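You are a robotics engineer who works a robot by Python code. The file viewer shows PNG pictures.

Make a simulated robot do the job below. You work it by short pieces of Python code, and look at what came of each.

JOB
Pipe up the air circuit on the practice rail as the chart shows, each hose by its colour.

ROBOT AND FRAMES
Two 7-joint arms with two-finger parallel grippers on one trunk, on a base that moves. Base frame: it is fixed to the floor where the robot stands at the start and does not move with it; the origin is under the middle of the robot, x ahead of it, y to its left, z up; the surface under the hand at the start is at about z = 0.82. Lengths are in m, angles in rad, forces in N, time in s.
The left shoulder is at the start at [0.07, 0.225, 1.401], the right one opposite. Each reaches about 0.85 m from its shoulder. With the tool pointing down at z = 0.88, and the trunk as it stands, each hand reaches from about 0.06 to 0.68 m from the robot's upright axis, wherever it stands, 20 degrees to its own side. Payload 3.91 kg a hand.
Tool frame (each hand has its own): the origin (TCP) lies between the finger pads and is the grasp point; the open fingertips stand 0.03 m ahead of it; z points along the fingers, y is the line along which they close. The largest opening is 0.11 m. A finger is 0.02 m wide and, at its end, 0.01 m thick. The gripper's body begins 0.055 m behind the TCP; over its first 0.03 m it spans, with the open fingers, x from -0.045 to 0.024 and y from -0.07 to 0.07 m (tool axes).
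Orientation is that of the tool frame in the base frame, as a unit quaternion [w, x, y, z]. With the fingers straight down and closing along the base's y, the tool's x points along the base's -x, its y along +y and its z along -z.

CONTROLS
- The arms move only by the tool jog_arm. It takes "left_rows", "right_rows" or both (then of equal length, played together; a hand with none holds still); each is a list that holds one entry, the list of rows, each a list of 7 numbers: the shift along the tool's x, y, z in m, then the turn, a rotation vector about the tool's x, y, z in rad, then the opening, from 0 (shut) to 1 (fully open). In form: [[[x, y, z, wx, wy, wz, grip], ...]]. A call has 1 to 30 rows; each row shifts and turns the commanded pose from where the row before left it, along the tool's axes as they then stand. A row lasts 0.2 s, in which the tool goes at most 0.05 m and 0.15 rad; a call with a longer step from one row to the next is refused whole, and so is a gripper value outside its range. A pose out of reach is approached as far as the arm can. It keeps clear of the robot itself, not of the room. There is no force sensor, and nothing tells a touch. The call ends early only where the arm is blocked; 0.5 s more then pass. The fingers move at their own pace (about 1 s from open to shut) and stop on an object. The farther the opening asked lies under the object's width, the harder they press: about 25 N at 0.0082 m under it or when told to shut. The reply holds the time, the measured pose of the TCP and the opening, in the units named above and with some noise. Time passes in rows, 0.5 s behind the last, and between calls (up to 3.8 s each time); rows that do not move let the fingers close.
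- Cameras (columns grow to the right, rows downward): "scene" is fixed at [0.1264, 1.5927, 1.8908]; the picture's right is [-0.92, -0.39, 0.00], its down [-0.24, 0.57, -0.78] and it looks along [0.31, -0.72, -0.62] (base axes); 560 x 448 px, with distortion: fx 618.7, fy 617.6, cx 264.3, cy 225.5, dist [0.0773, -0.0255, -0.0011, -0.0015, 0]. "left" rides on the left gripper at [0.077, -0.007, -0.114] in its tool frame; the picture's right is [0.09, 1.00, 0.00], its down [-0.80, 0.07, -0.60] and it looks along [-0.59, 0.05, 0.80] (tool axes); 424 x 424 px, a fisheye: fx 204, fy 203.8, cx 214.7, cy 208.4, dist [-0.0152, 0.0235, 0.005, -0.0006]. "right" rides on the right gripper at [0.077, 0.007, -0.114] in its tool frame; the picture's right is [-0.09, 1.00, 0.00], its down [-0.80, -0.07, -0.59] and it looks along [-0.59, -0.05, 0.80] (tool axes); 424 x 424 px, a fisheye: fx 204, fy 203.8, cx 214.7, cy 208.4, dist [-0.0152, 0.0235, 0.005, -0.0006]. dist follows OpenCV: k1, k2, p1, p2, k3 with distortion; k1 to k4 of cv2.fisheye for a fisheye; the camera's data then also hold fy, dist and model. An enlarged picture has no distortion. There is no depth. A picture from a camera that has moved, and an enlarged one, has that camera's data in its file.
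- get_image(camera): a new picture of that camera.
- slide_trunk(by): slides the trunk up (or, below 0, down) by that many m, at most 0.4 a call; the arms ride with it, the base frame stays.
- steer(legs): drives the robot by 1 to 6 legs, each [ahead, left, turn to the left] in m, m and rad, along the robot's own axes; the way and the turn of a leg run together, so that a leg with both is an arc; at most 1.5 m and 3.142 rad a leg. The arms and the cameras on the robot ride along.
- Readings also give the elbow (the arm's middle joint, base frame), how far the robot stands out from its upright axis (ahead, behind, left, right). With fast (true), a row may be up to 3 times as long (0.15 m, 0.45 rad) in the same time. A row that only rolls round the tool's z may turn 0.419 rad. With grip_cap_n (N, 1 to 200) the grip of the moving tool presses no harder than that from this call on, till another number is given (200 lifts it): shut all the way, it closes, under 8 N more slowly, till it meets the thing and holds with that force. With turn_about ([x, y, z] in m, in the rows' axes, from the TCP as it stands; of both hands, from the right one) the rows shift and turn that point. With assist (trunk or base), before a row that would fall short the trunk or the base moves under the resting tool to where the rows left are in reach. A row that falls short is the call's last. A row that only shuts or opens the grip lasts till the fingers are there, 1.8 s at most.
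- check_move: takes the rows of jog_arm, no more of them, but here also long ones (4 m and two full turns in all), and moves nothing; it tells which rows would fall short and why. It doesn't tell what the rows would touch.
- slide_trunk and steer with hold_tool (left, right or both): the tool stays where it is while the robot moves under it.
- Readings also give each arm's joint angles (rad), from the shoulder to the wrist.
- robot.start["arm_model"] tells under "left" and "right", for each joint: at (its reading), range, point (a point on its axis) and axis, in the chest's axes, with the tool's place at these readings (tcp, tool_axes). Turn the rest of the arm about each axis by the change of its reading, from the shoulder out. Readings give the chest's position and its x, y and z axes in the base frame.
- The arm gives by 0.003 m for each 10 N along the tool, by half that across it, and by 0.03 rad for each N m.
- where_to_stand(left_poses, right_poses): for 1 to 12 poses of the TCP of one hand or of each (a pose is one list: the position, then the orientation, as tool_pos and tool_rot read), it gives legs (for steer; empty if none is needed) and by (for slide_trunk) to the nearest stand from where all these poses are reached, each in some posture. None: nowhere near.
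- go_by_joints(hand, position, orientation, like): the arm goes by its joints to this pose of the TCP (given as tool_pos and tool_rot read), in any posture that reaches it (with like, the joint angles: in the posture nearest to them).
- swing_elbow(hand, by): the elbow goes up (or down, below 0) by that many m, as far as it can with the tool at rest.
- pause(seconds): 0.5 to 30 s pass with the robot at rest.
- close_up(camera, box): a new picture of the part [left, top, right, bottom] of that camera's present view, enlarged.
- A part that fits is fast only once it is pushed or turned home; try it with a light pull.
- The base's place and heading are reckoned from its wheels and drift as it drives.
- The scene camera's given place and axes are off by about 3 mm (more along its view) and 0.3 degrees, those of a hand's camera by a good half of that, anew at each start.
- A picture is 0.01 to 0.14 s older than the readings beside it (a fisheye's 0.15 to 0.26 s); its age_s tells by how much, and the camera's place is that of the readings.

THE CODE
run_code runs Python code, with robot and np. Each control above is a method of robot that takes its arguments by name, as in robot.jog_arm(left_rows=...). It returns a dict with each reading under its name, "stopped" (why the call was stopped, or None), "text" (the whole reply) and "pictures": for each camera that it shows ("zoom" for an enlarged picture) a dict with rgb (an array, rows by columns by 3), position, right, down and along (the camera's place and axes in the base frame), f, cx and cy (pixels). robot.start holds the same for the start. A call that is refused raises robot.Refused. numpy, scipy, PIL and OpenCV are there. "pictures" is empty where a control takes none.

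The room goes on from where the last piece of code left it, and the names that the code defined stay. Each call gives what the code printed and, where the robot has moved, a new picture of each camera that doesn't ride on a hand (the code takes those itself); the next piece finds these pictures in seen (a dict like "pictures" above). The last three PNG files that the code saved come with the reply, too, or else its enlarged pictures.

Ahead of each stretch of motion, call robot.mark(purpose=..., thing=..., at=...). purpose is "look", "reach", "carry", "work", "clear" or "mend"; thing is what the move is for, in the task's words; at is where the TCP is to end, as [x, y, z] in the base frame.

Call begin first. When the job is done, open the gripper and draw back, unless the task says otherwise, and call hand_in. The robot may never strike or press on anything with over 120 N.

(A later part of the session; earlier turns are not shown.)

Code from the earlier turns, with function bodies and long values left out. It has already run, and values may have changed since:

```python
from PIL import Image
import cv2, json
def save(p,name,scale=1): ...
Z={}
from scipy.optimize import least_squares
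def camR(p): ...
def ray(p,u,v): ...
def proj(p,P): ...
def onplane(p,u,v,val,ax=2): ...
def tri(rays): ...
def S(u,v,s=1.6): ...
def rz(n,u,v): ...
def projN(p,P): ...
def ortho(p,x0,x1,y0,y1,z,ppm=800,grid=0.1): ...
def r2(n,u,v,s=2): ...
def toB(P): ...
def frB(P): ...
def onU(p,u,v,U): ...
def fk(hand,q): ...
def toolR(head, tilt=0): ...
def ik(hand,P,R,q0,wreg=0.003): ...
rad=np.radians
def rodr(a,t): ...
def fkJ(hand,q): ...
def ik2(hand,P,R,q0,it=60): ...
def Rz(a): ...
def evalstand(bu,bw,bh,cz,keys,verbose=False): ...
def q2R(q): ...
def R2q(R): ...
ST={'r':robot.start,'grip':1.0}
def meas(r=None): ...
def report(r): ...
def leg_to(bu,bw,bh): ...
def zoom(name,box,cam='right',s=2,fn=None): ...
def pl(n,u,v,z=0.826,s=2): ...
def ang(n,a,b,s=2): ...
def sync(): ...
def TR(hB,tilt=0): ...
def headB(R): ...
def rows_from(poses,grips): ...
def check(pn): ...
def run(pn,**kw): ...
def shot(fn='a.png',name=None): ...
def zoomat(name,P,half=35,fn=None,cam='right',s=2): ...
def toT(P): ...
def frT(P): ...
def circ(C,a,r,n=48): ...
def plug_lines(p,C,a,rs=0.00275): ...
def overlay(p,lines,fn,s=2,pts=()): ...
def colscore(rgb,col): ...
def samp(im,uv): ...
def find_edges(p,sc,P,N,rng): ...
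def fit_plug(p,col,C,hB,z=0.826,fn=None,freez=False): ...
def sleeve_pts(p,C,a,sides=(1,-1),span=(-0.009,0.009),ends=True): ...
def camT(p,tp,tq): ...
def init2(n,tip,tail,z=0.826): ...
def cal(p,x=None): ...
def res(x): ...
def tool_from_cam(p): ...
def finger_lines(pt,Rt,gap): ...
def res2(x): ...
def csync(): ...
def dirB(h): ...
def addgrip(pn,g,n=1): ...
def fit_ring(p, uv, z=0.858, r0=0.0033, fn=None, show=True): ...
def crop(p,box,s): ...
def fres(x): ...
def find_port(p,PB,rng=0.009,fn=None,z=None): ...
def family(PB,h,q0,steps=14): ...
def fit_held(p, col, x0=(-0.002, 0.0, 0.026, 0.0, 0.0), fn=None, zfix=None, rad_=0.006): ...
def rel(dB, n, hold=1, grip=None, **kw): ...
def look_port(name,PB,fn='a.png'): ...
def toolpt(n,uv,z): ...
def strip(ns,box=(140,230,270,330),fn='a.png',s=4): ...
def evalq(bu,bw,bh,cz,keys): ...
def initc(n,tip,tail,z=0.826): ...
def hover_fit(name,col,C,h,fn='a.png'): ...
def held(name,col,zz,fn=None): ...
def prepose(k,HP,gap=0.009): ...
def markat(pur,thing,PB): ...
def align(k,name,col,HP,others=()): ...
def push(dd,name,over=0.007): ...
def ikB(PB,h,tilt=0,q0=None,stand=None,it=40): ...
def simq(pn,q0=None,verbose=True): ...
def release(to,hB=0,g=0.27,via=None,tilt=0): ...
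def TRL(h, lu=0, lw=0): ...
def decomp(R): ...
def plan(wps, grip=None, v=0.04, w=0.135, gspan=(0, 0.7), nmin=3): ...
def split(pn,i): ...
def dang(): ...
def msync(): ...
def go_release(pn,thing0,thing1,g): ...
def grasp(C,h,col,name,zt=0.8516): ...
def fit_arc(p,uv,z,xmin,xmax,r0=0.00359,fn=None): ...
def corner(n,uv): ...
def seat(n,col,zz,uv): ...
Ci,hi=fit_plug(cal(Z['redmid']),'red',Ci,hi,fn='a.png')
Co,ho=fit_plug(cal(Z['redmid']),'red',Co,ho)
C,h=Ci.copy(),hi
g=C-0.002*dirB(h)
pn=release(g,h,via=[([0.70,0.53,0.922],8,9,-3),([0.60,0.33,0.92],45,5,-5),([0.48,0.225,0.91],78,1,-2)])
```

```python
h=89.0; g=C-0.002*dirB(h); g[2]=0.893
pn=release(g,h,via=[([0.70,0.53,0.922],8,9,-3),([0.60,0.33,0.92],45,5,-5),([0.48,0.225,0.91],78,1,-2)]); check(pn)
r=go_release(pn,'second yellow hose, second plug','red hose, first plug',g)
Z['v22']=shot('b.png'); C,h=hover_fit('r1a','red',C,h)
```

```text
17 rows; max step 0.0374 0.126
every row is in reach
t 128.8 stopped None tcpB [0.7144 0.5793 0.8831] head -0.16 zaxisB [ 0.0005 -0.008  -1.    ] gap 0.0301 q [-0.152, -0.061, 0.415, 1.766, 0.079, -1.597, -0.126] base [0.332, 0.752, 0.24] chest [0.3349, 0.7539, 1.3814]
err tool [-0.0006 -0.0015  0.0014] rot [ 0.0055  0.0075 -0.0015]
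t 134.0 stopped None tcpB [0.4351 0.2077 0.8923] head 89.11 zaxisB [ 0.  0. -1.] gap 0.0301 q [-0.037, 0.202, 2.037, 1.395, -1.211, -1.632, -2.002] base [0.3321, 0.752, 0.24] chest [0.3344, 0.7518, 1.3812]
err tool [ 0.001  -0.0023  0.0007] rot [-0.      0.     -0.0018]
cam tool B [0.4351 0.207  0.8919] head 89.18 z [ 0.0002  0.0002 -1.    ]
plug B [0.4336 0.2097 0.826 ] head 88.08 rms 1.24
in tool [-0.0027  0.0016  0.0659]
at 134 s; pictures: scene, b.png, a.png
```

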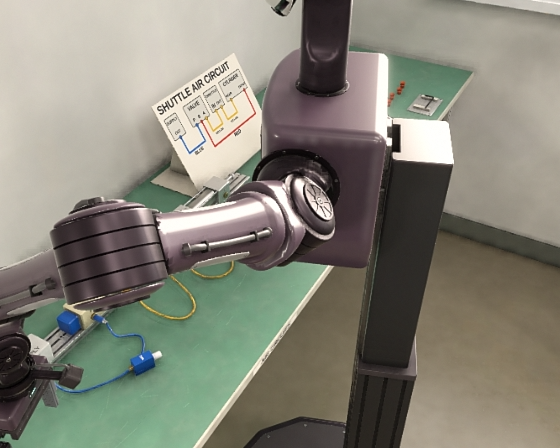

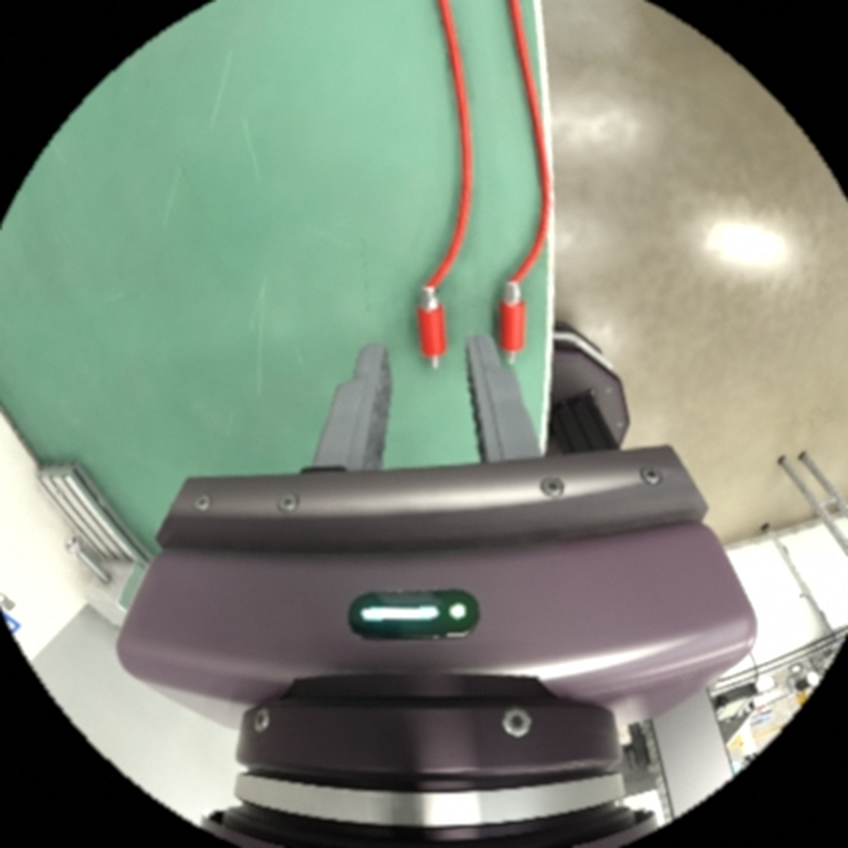

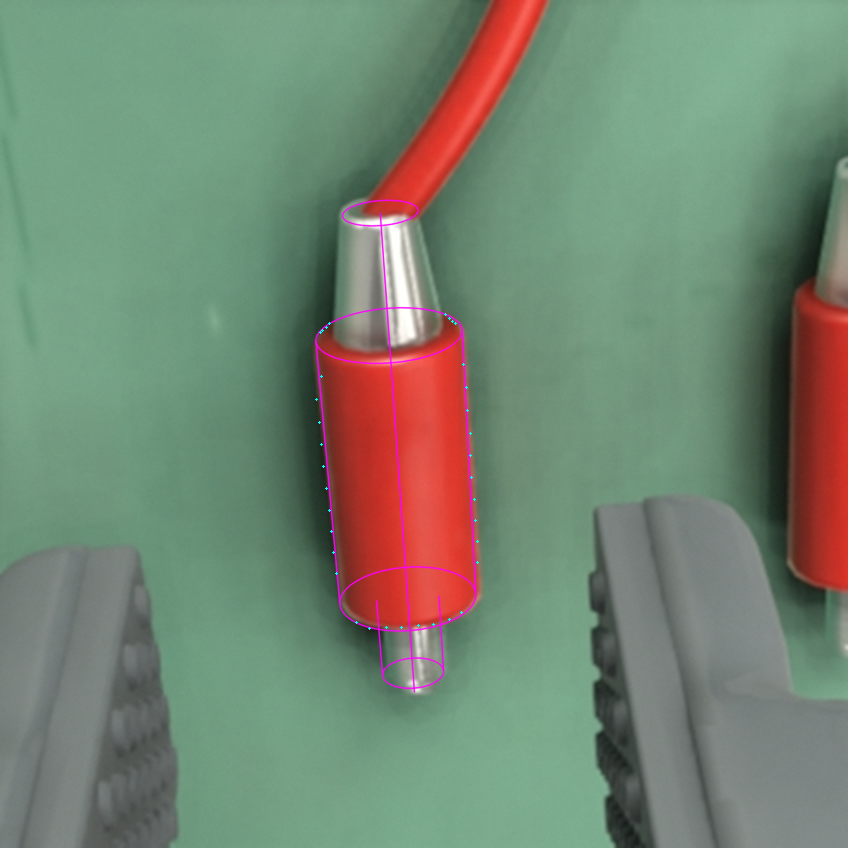

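```python
HP=grasp(C,88.5,'red','r1g',zt=0.852)
pp=prepose('FRONT',HP,gap=0.010); b=toB(ST['p'])
pn=plan([(b+[0.006,0.004,0.032],ST['h']-3),([0.55,0.29,0.91],52,2,-3),([0.65,0.39,0.897],12,3,-1),(pp+[-0.014,-0.002,0.002],0),(pp,0)],v=0.03); check(pn)
```

```text
every row is in reach
t 136.2 stopped None tcpB [0.4331 0.2094 0.8524] head 88.70 zaxisB [-0.0057 -0.0003 -1.    ] gap 0.0112 q [-0.19, 0.155, 1.861, 1.295, -1.084, -1.417, -1.958] base [0.3321, 0.752, 0.24] chest [0.3342, 0.7519, 1.3812]
err tool [-0.0017  0.0005 -0.0004] rot [-0.0056  0.0004 -0.0034]
cam tool B [0.4328 0.2072 0.8516] head 88.69 z [-0.0039 -0.0011 -1.    ]
plug depth in tool 0.025992450278551682
held [-0.0001 -0.    ] 0.025992450278551682 res [ 2.3  2.4  1.7  1.4  0.7  1.   0.6  1.1  0.6  1.1  1.4  0.9  0.4  1.2  2.5  2.5 -0.1]
15 rows; max step 0.0293 0.132
every row is in reach
at 136 s; pictures: scene, a.png
```

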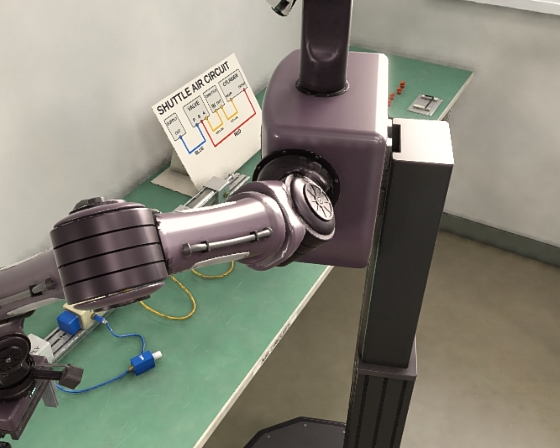

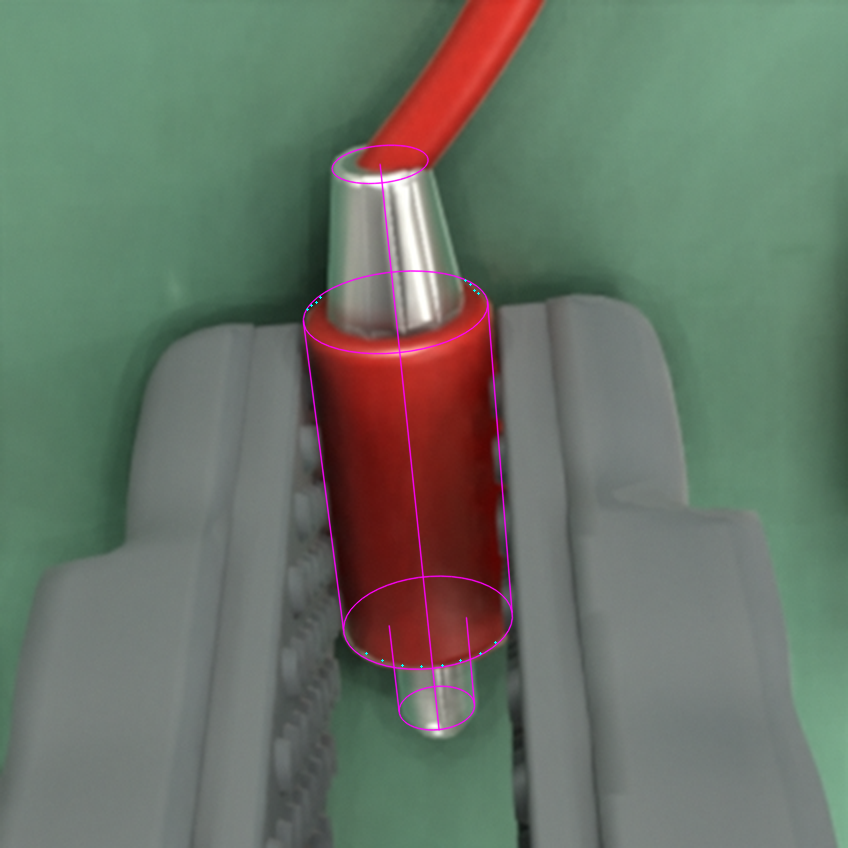

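```python
markat('carry','red hose, first plug, to CYLINDER FRONT',pp)
r=run(addgrip(pn,0.0,4)); Z['v23']=shot('b.png')
dd=align('FRONT','f2','red',HP,[])
```

```text
t 140.1 stopped None tcpB [0.7038 0.4201 0.8839] head -0.39 zaxisB [ 0.002   0.0001 -1.    ] gap 0.0112 q [-0.003, -0.033, 0.969, 1.639, -0.305, -1.609, -0.288] base [0.3321, 0.752, 0.24] chest [0.3362, 0.7523, 1.3811]
err tool [-0.0007  0.0006  0.0011] rot [-0.0001 -0.002   0.0068]
cam tool B [0.7026 0.42   0.8843] head -0.29 z [ 0.0025 -0.0015 -1.    ]
held [-0.     -0.0001] 0.025992450278551682 res [ 2.6  2.6  2.6  2.3  2.2  2.4  1.9  2.1  1.7  2.4  2.1  1.9  1.9  2.1  2.3  2.3 -0.3]
ring B [0.733  0.4208 0.859 ] r 0.00360 rms 0.17
z ring 0.8595
port [0.7327 0.4208 0.8594] tip [0.7242 0.4198 0.8584] diff [0.0085 0.001  0.001 ]
at 140 s; pictures: scene, b.png, a.png
```

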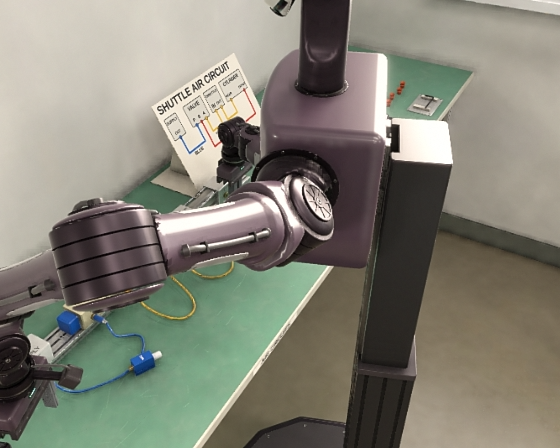

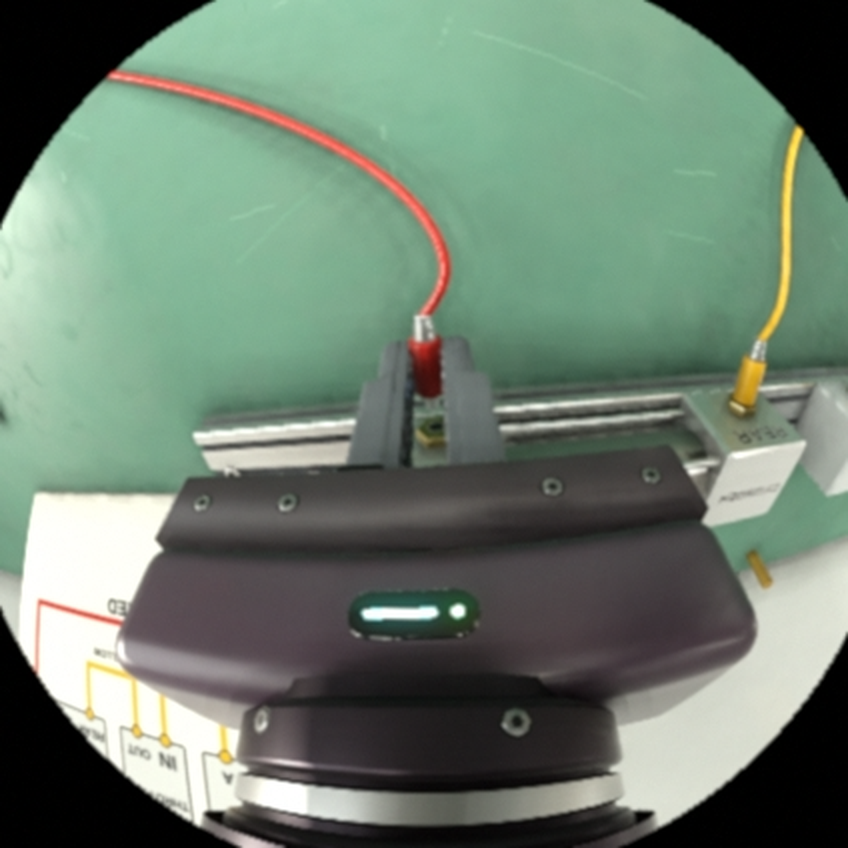

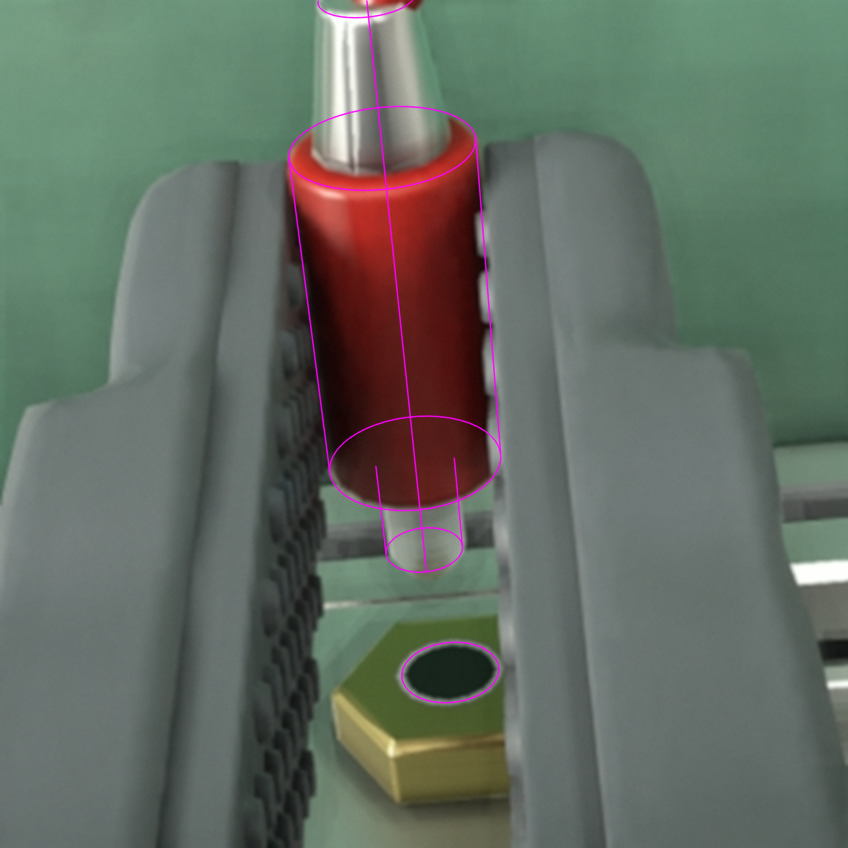

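```python
dd[2]=0.0013
markat('work','red hose, first plug, into CYLINDER FRONT',toB(ST['p'])+dd+[0.0096,0,0])
r=push(dd,'f3',over=0.008); strip(['h10','f3'],box=(140,220,270,320),fn='b.png')
```

```text
t 142.4 stopped None tcpB [0.7219 0.4198 0.8867] head -0.39 zaxisB [-0.0163  0.005  -0.9999] gap 0.0112 q [0.035, 0.03, 0.923, 1.564, -0.284, -1.627, -0.264] base [0.3319, 0.752, 0.238] chest [0.3318, 0.7543, 1.3813]
cam tool [0.7217 0.4207 0.8864] z [-0.0172  0.0017 -0.9999] head -0.32  cmd [0.7287 0.421  0.8856]
at 142 s; pictures: scene, a.png, b.png
```

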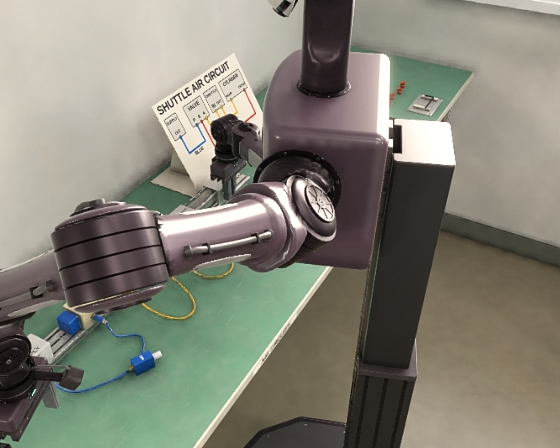

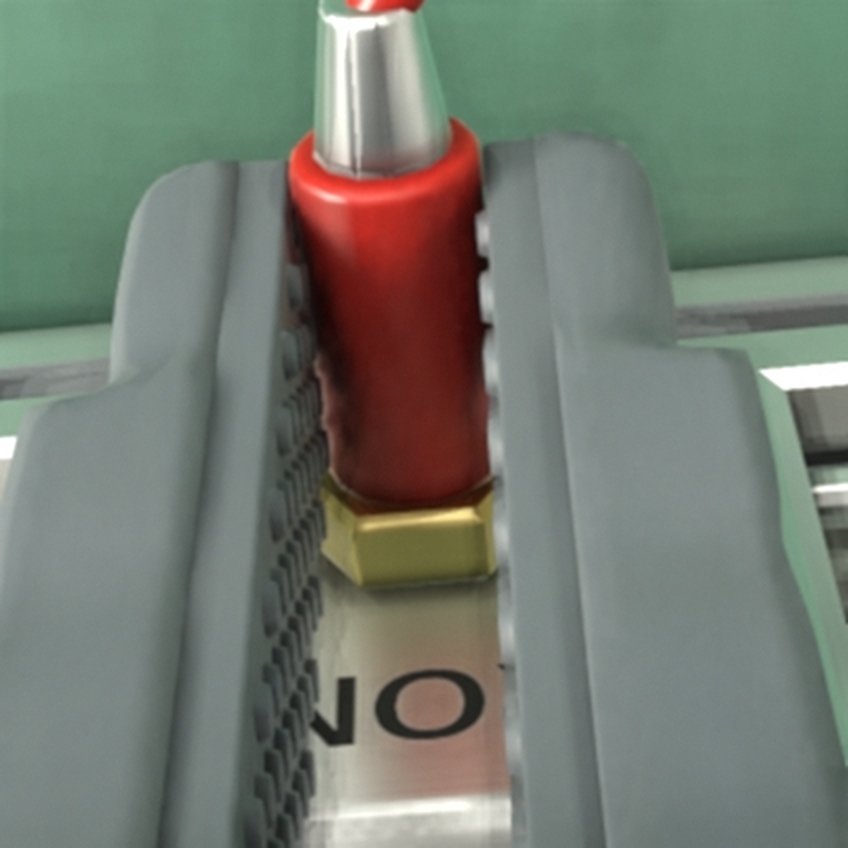

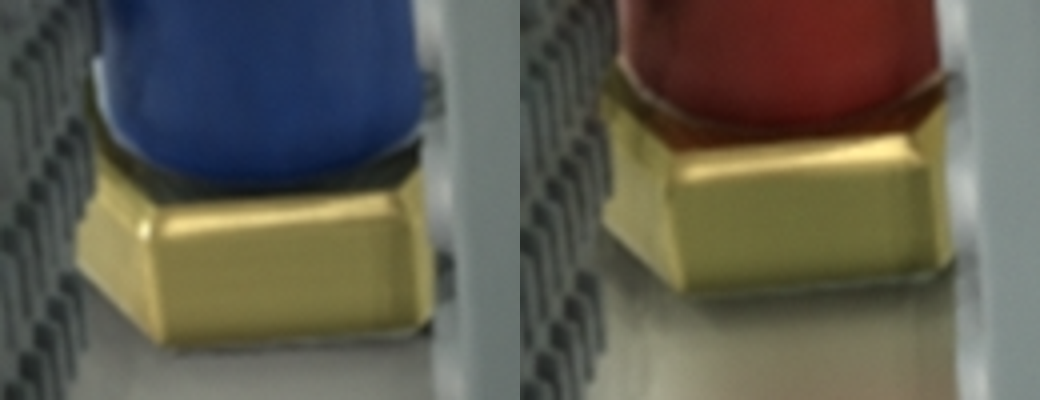

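```python
r=rel([-0.010,0,0],3,2); look_port('f4',None,None); strip(['f3','f4'],box=(140,220,270,320),fn='b.png')
C,h=Co+[0.0007,-0.001,0],89.3
g=C-0.002*dirB(h); g[2]=0.893; ST['h']=0
pn=release(g,h,via=[([0.69,0.39,0.922],10,6,-4),([0.56,0.28,0.92],50,3,-4),([0.44,0.22,0.91],80,0,-1)]); check(pn)
```

```text
t 143.5 stopped None tcpB [0.7214 0.4199 0.8865] head -0.27 zaxisB [ 0.004   0.0002 -1.    ] gap 0.0112 q [0.023, 0.003, 0.941, 1.599, -0.291, -1.613, -0.274] base [0.3324, 0.7519, 0.24] chest [0.3374, 0.7532, 1.3804]
cam tool [0.7201 0.4207 0.8872] z [ 0.0023 -0.0011 -1.    ] head -0.26  cmd [0.7187 0.421  0.8856]
15 rows; max step 0.0359 0.135
every row is in reach
at 144 s; pictures: scene, b.png
```

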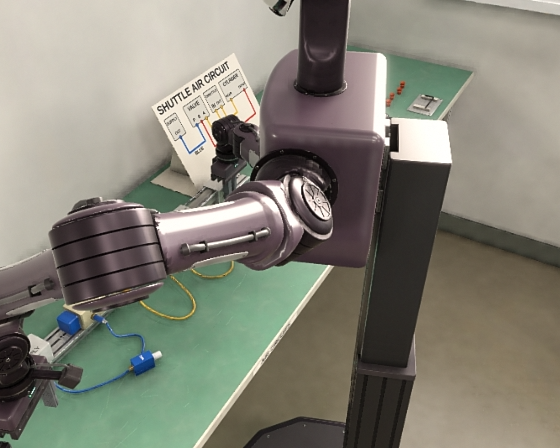

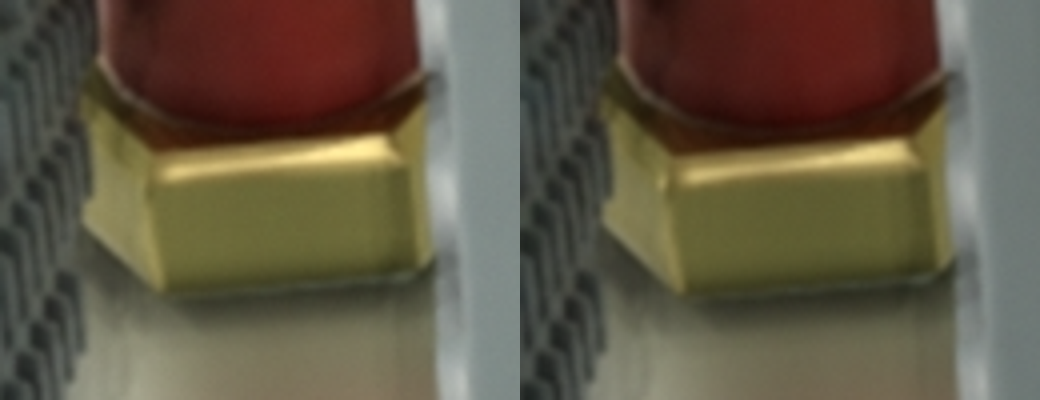

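```python
r=go_release(pn,'red hose, first plug','red hose, second plug',g)
Z['v24']=shot('b.png'); C,h=hover_fit('r2a','red',C,h)
```

```text
t 144.5 stopped None tcpB [0.7197 0.4206 0.8875] head -0.39 zaxisB [ 0.  0. -1.] gap 0.0302 q [0.023, 0.003, 0.941, 1.602, -0.293, -1.616, -0.274] base [0.3319, 0.752, 0.24] chest [0.336, 0.7533, 1.3813]
err tool [-0.001  -0.0004 -0.0019] rot [-0.0015  0.0025  0.0017]
t 147.8 stopped None tcpB [0.3967 0.2103 0.8938] head 89.10 zaxisB [-0.0088  0.0052 -0.9999] gap 0.0302 q [-0.035, 0.199, 2.152, 1.412, -1.23, -1.662, -2.1] base [0.3321, 0.752, 0.24] chest [0.3339, 0.7539, 1.3815]
err tool [-0.0017 -0.0026 -0.0008] rot [-0.0089 -0.0051  0.0034]
cam tool B [0.3969 0.2075 0.8946] head 89.28 z [-0.0043  0.0041 -1.    ]
plug B [0.4001 0.2068 0.826 ] head 47.97 rms 0.70
in tool [ 0.0009 -0.0035  0.0686]
at 148 s; pictures: scene, b.png, a.png
```

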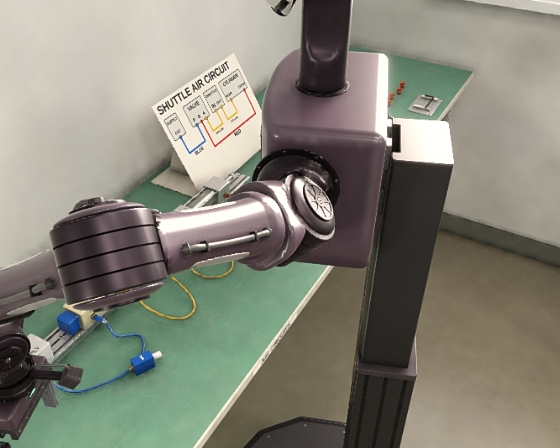

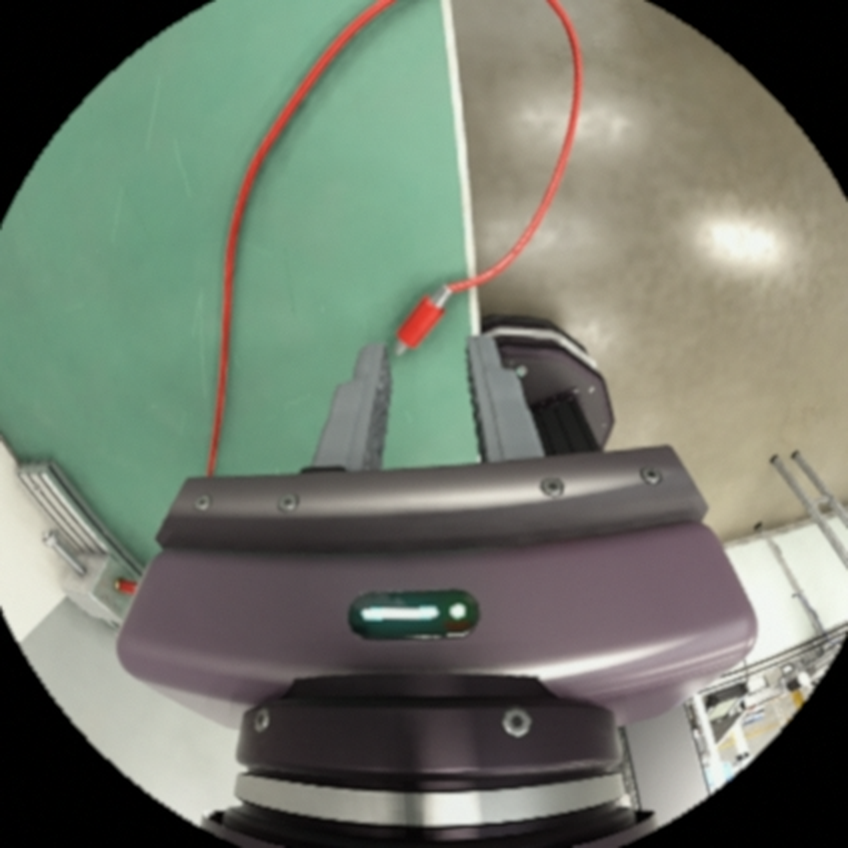

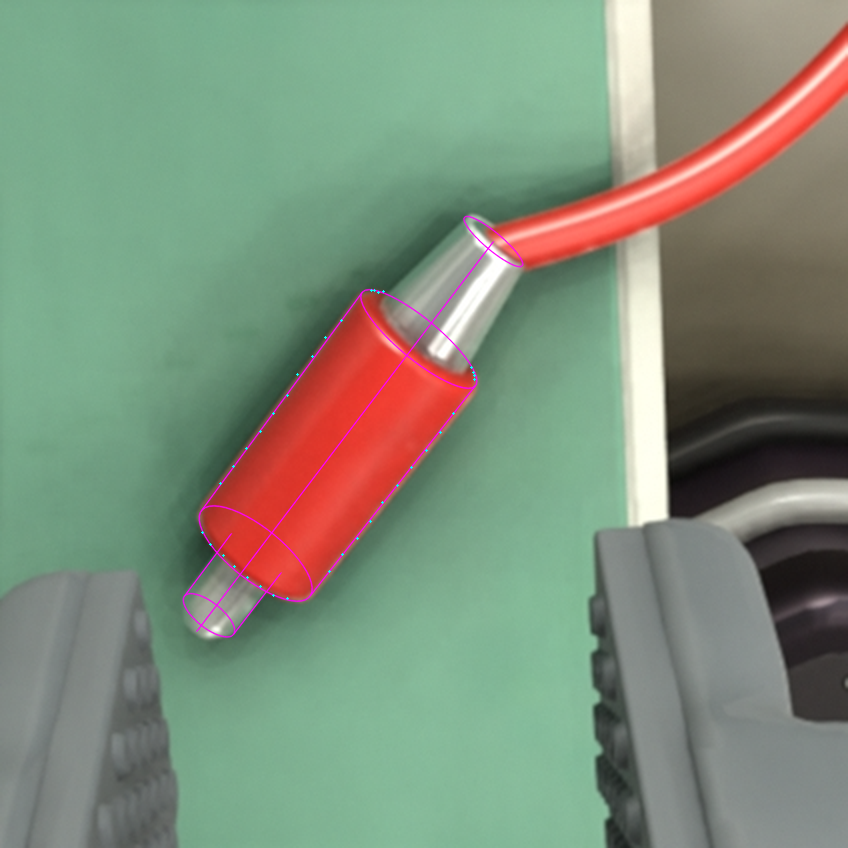

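```python
C2,h2=hover_fit('r2b','red',C,h,fn=None)
p=cal(Z['r2b']); sc=colscore(p['rgb'],'red')
a=frB(dirB(h2)); E,n,g_=find_edges(p,sc,*sleeve_pts(p,frB(C2),a),3)
def un(x): return frB([x[0],x[1],x[4]]),frB([np.cos(x[2])*np.cos(x[3]),np.sin(x[2])*np.cos(x[3]),np.sin(x[3])])
s=least_squares(lambda x:((projN(p,sleeve_pts(p,*un(x))[0])-E)*n).sum(1),[C2[0],C2[1],rad(h2),0,0.826],loss='soft_l1',f_scale=0.5,x_scale=[1e-3,1e-3,.05,.05,1e-3]); print(s.x,np.degrees(s.x[2:4]))
zoom('tmp',[160,20,320,180],fn='a.png');
```

```text
cam tool B [0.3969 0.2075 0.8946] head 89.28 z [-0.0043  0.0041 -1.    ]
plug B [0.4    0.2068 0.826 ] head 47.43 rms 0.69
in tool [ 0.0009 -0.0035  0.0686]
[ 0.4     0.2066  0.8555 -0.0984  0.8265] [49.0183 -5.6383]
at 148 s; pictures: a.png
```

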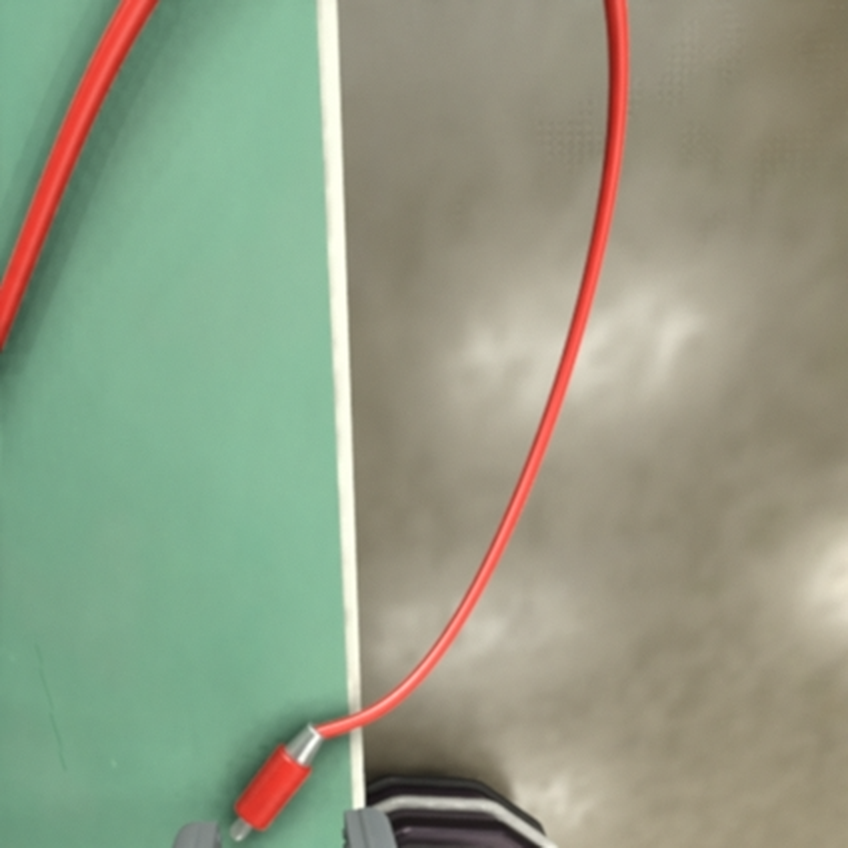

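```python
h=48.0; C=(C+C2)/2
ST['p'][2]=(ST['p'][2]+ST['r']['right_tool_pos'][2])/2
g=np.array(C)-0.002*dirB(h); g[2]=0.852
markat('reach','red hose, second plug',g)
pn=plan([(g+[0,0,0.018],h),(g,h)],v=0.015); addgrip(pn,ST['grip']); addgrip(pn,0.0,2)
t=robot.check_move(right_rows=[pn['rows']])['text']; print(t); assert 'every row' in t
r=run(pn); pt,Rt=csync(); zz=(toB(pt)[2]+r['right_tool_pos'][2])/2-0.826
zoomat('r2g',pt+Rt@[0,0,0.025],35); HP=held('r2g','red',zz,'a.png')
im=Image.new('RGB',(848,848))
for i,n in enumerate(['r1g','r2g']): im.paste(crop(Z[n],(100,0,312,424),2),(424*i,0))
im.save('b.png')
```

```text
every row is in reach
t 150.9 stopped None tcpB [0.3966 0.2057 0.8512] head 47.90 zaxisB [-0.0008 -0.0027 -1.    ] gap 0.0113 q [-0.124, 0.105, 1.979, 1.358, -0.826, -1.471, -1.623] base [0.3321, 0.752, 0.24] chest [0.3334, 0.7538, 1.3815]
err tool [0.0011 0.0018 0.0008] rot [0.0012 0.0026 0.0018]
cam tool B [0.3971 0.2046 0.8525] head 47.89 z [-0.0008 -0.0029 -1.    ]
held [-0.0025  0.    ] 0.02585190122348291 res [2.  2.5 1.2 1.5 0.5 1.  1.2 1.5 0.6 1.1 1.8 1.3 0.8 1.5 2.5 0.8 0.1]
at 151 s; pictures: scene, a.png, b.png
```

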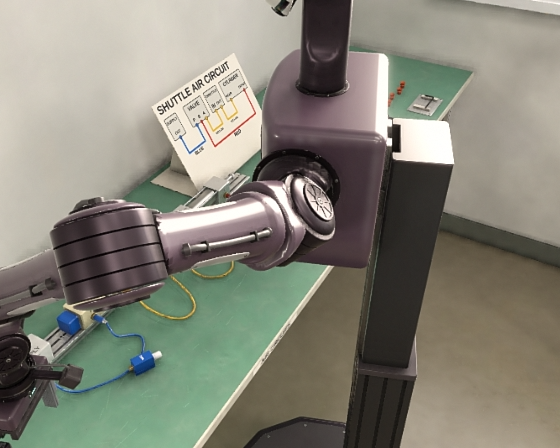

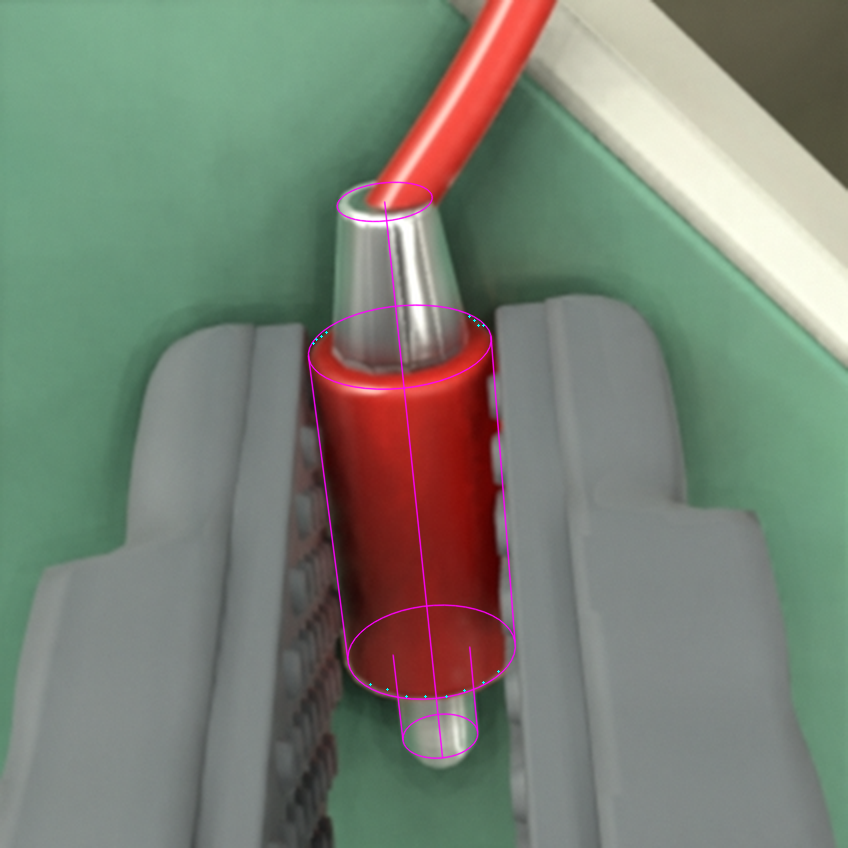

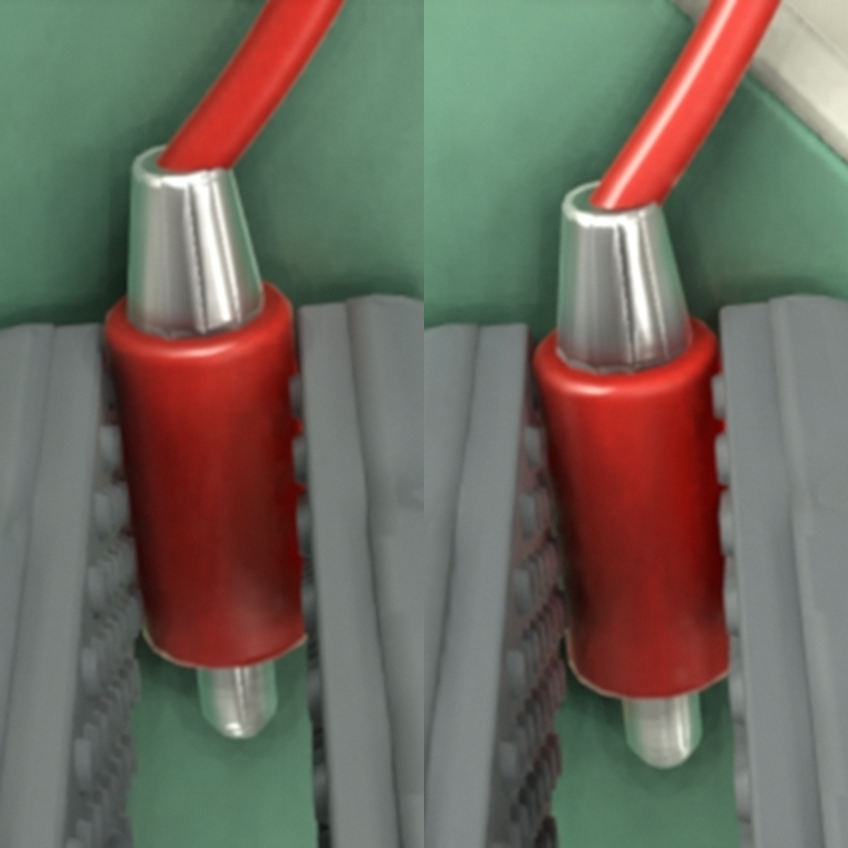

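```python
pp=prepose('B',HP,gap=0.011); b=toB(ST['p'])
wp=[(b+[0.012,0.008,0.035],ST['h']-2),([0.56,0.31,0.925],25,5,-6),([0.665,0.50,0.928],6,13,-4),([0.668,0.70,0.93],0,13,2),([0.672,0.86,0.922],0,6,3),(pp+[-0.016,-0.002,0.008],0,1,0),(pp,0)]
pn=plan(wp,v=0.04); check(pn); simq(pn)
check(plan(wp+[(pp+[0.03,0,0],0)],v=0.04))
```

```text
24 rows; max step 0.039 0.085
every row is in reach
1 [0.401 0.207 0.869] 47 [-0.08  0.11  2.01  1.43 -0.85 -1.54 -1.61] elbow [ 0.036 -0.277 -0.295]
2 [0.418 0.218 0.894] 45 [ 0.01  0.1   2.03  1.54 -0.86 -1.64 -1.58] elbow [ 0.061 -0.273 -0.297]
3 [0.45  0.236 0.907] 40 [ 0.07  0.04  1.96  1.65 -0.82 -1.66 -1.48] elbow [ 0.08  -0.257 -0.299]
4 [0.483 0.255 0.915] 36 [ 0.09 -0.03  1.87  1.74 -0.77 -1.65 -1.36] elbow [ 0.089 -0.238 -0.3  ]
5 [0.516 0.275 0.921] 31 [ 0.09 -0.09  1.75  1.81 -0.72 -1.62 -1.22] elbow [ 0.089 -0.219 -0.3  ]
6 [0.548 0.298 0.924] 27 [ 0.06 -0.15  1.63  1.86 -0.66 -1.59 -1.08] elbow [ 0.084 -0.202 -0.299]
7 [0.575 0.326 0.926] 23 [ 0.03 -0.2   1.51  1.91 -0.6  -1.57 -0.94] elbow [ 0.078 -0.186 -0.298]
8 [0.6   0.356 0.926] 19 [-0.   -0.25  1.39  1.95 -0.55 -1.54 -0.81] elbow [ 0.069 -0.172 -0.296]
9 [0.622 0.388 0.927] 16 [-0.05 -0.28  1.25  1.98 -0.49 -1.51 -0.68] elbow [ 0.057 -0.162 -0.293]
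10 [0.642 0.422 0.927] 12 [-0.12 -0.3   1.1   2.01 -0.42 -1.48 -0.54] elbow [ 0.041 -0.155 -0.291]
11 [0.657 0.458 0.928] 9 [-0.2  -0.3   0.94  2.04 -0.35 -1.45 -0.4 ] elbow [ 0.02  -0.154 -0.288]
12 [0.665 0.496 0.928] 7 [-0.29 -0.27  0.76  2.07 -0.28 -1.43 -0.26] elbow [-0.004 -0.16  -0.285]
13 [0.666 0.535 0.928] 5 [-0.37 -0.23  0.59  2.09 -0.2  -1.43 -0.13] elbow [-0.026 -0.171 -0.281]
14 [0.666 0.574 0.929] 3 [-0.42 -0.17  0.43  2.11 -0.13 -1.43 -0.01] elbow [-0.039 -0.185 -0.279]
15 [0.667 0.613 0.929] 2 [-0.45 -0.1   0.29  2.11 -0.07 -1.43  0.11] elbow [-0.045 -0.202 -0.278]
16 [0.667 0.652 0.93 ] 0 [-0.44 -0.03  0.15  2.1  -0.01 -1.44  0.23] elbow [-0.044 -0.222 -0.28 ]
17 [0.668 0.691 0.93 ] 0 [-0.41  0.06 -0.    2.08  0.05 -1.45  0.34] elbow [-0.034 -0.244 -0.283]
18 [0.669 0.73  0.93 ] 0 [-0.34  0.13 -0.15  2.03  0.1  -1.48  0.45] elbow [-0.013 -0.263 -0.288]
19 [0.669 0.769 0.929] 0 [-0.24  0.15 -0.27  1.97  0.14 -1.51  0.53] elbow [ 0.014 -0.267 -0.294]
20 [0.67  0.808 0.927] 0 [-0.14  0.13 -0.36  1.88  0.15 -1.56  0.59] elbow [ 0.043 -0.259 -0.298]
21 [0.671 0.847 0.923] 0 [-0.04  0.08 -0.42  1.78  0.16 -1.59  0.63] elbow [ 0.071 -0.242 -0.3  ]
22 [0.674 0.884 0.913] 0 [ 0.06  0.01 -0.46  1.63  0.17 -1.61  0.66] elbow [ 0.102 -0.221 -0.298]
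23 [0.681 0.908 0.892] 0 [ 0.15 -0.06 -0.47  1.44  0.17 -1.6   0.67] elbow [ 0.129 -0.2   -0.293]
24 [0.696 0.91  0.885] 0 [ 0.19 -0.09 -0.42  1.36  0.15 -1.58  0.65] elbow [ 0.142 -0.193 -0.289]
25 rows; max step 0.0387 0.084
every row is in reach
at 151 s; pictures: scene
```

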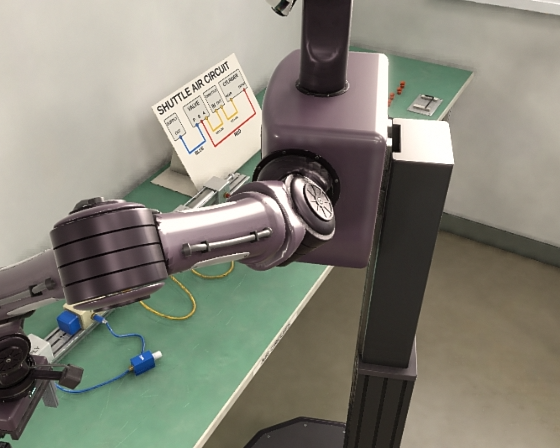

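```python
wp2=[(b+[0.010,0.010,0.035],ST['h']-2),([0.51,0.335,0.92],30,4,-7),([0.59,0.435,0.925],14,10,-7),([0.655,0.56,0.928],4,13,-2),([0.668,0.72,0.93],0,12,2),([0.672,0.86,0.922],0,6,3),(pp+[-0.016,-0.002,0.008],0,1,0),(pp,0)]
pn2=plan(wp2,v=0.04); check(pn2); check(plan(wp2+[(pp+[0.03,0,0],0)],v=0.04)); print(np.array(simq(pn2,verbose=False))[:,[1,3,5]].round(2).T)
```

```text
23 rows; max step 0.0393 0.101
every row is in reach
24 rows; max step 0.0389 0.101
every row is in reach
[[ 0.1   0.08 -0.02 -0.13 -0.24 -0.33 -0.39 -0.43 -0.43 -0.38 -0.33 -0.27 -0.2  -0.11 -0.02  0.06  0.12  0.15  0.13  0.08  0.01 -0.06 -0.09]
 [ 1.43  1.56  1.71  1.84  1.94  2.01  2.06  2.1   2.13  2.14  2.14  2.13  2.13  2.12  2.11  2.08  2.03  1.97  1.88  1.78  1.63  1.44  1.36]
 [-1.54 -1.64 -1.65 -1.61 -1.56 -1.53 -1.5  -1.45 -1.41 -1.4  -1.4  -1.41 -1.41 -1.43 -1.44 -1.47 -1.49 -1.53 -1.56 -1.59 -1.61 -1.6  -1.58]]
at 151 s; pictures: scene
```

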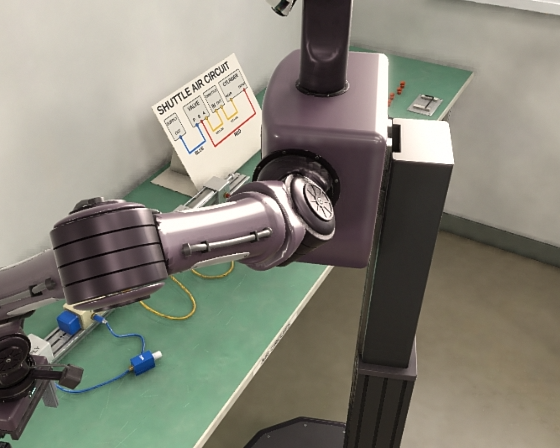

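```python
markat('carry','red hose, second plug, to VALVE B',pp)
r=run(addgrip(pn2,0.0,4)); Z['v25']=shot('b.png')
if not r['stopped']: dd=align('B','bb2','red',HP,[])
```

```text
t 158.1 stopped None tcpB [0.6945 0.9114 0.8865] head 0.30 zaxisB [ 0.01    0.0007 -0.9999] gap 0.0113 q [0.216, -0.068, -0.297, 1.36, -0.648, -1.576, 1.318] base [0.3321, 0.752, 0.24] chest [0.3377, 0.7558, 1.3811]
err tool [ 0.0017  0.0017 -0.0016] rot [-0.0006 -0.01   -0.0052]
cam tool B [0.6944 0.9108 0.8872] head 0.30 z [ 0.007   0.0011 -1.    ]
held [-0.0024 -0.0001] 0.02585190122348291 res [ 2.6  2.6  2.6  2.4  2.1  2.6  2.1  2.6  2.2  2.2  2.4  1.9  1.9  2.1  2.4  2.4 -0.2]
ring B [0.7325 0.9088 0.859 ] r 0.00363 rms 0.17
z ring 0.8604
port [0.7318 0.9088 0.8599] tip [0.7184 0.9109 0.8615] diff [ 0.0134 -0.0021 -0.0017]
at 158 s; pictures: scene, b.png, a.png
```

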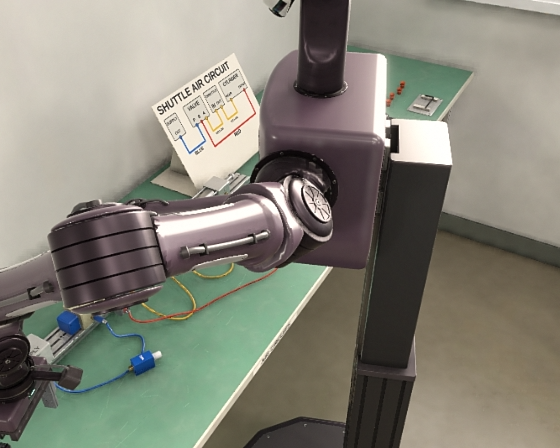

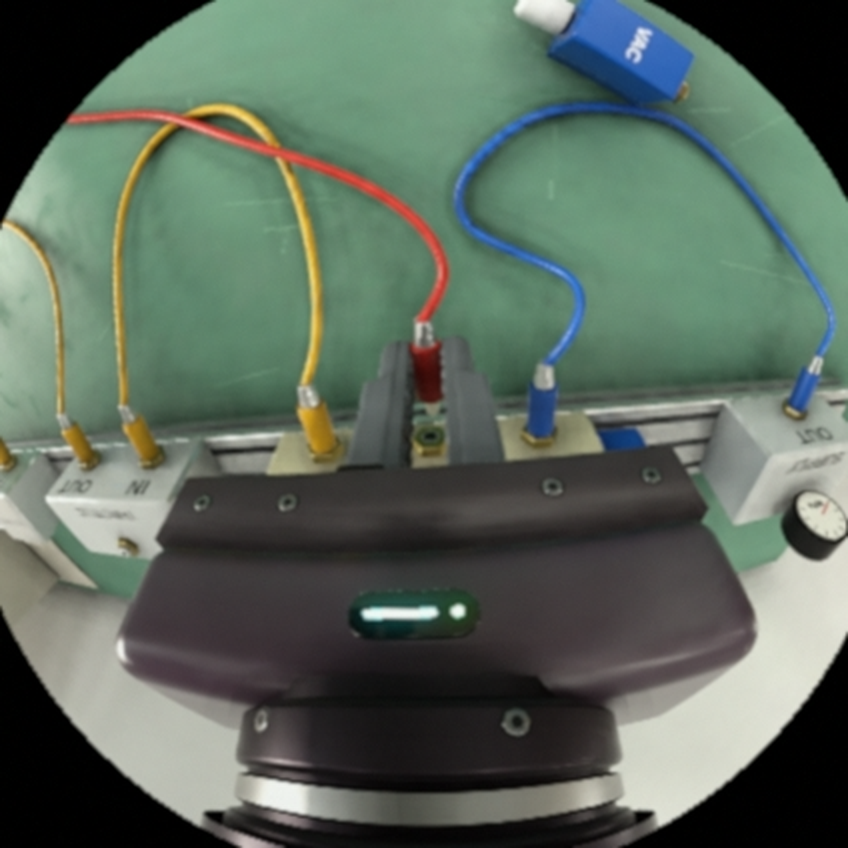

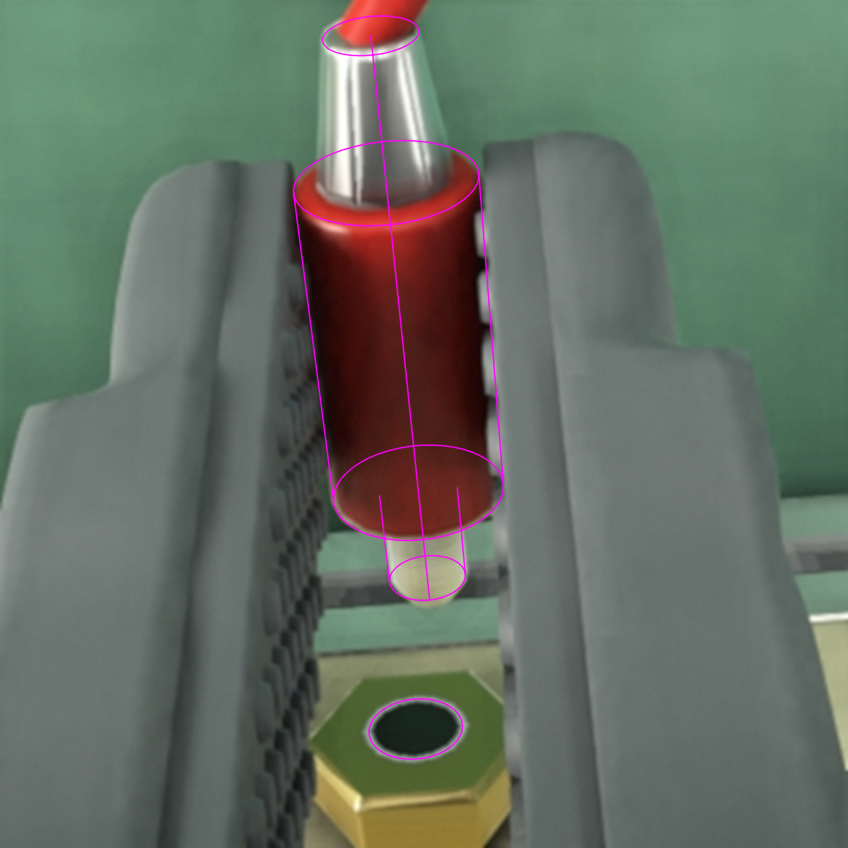

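```python
dd[2]=-0.0012; dd[0]=0.0131
markat('work','red hose, second plug, into VALVE B',toB(ST['p'])+dd+[0.0096,0,0])
r=push(dd,'bb3',over=0.008); strip(['p3','f3','bb3'],box=(140,220,270,320),fn='b.png')
```

```text
t 160.5 stopped None tcpB [0.7173 0.9102 0.8852] head 0.41 zaxisB [-0.006  -0.0004 -1.    ] gap 0.0113 q [0.293, -0.075, -0.253, 1.257, -0.644, -1.559, 1.269] base [0.3319, 0.752, 0.24] chest [0.3313, 0.7555, 1.3811]
cam tool [0.7177 0.9092 0.8856] z [-0.0048  0.0001 -1.    ] head 0.57  cmd [0.7251 0.9087 0.886 ]
at 161 s; pictures: scene, a.png, b.png
```

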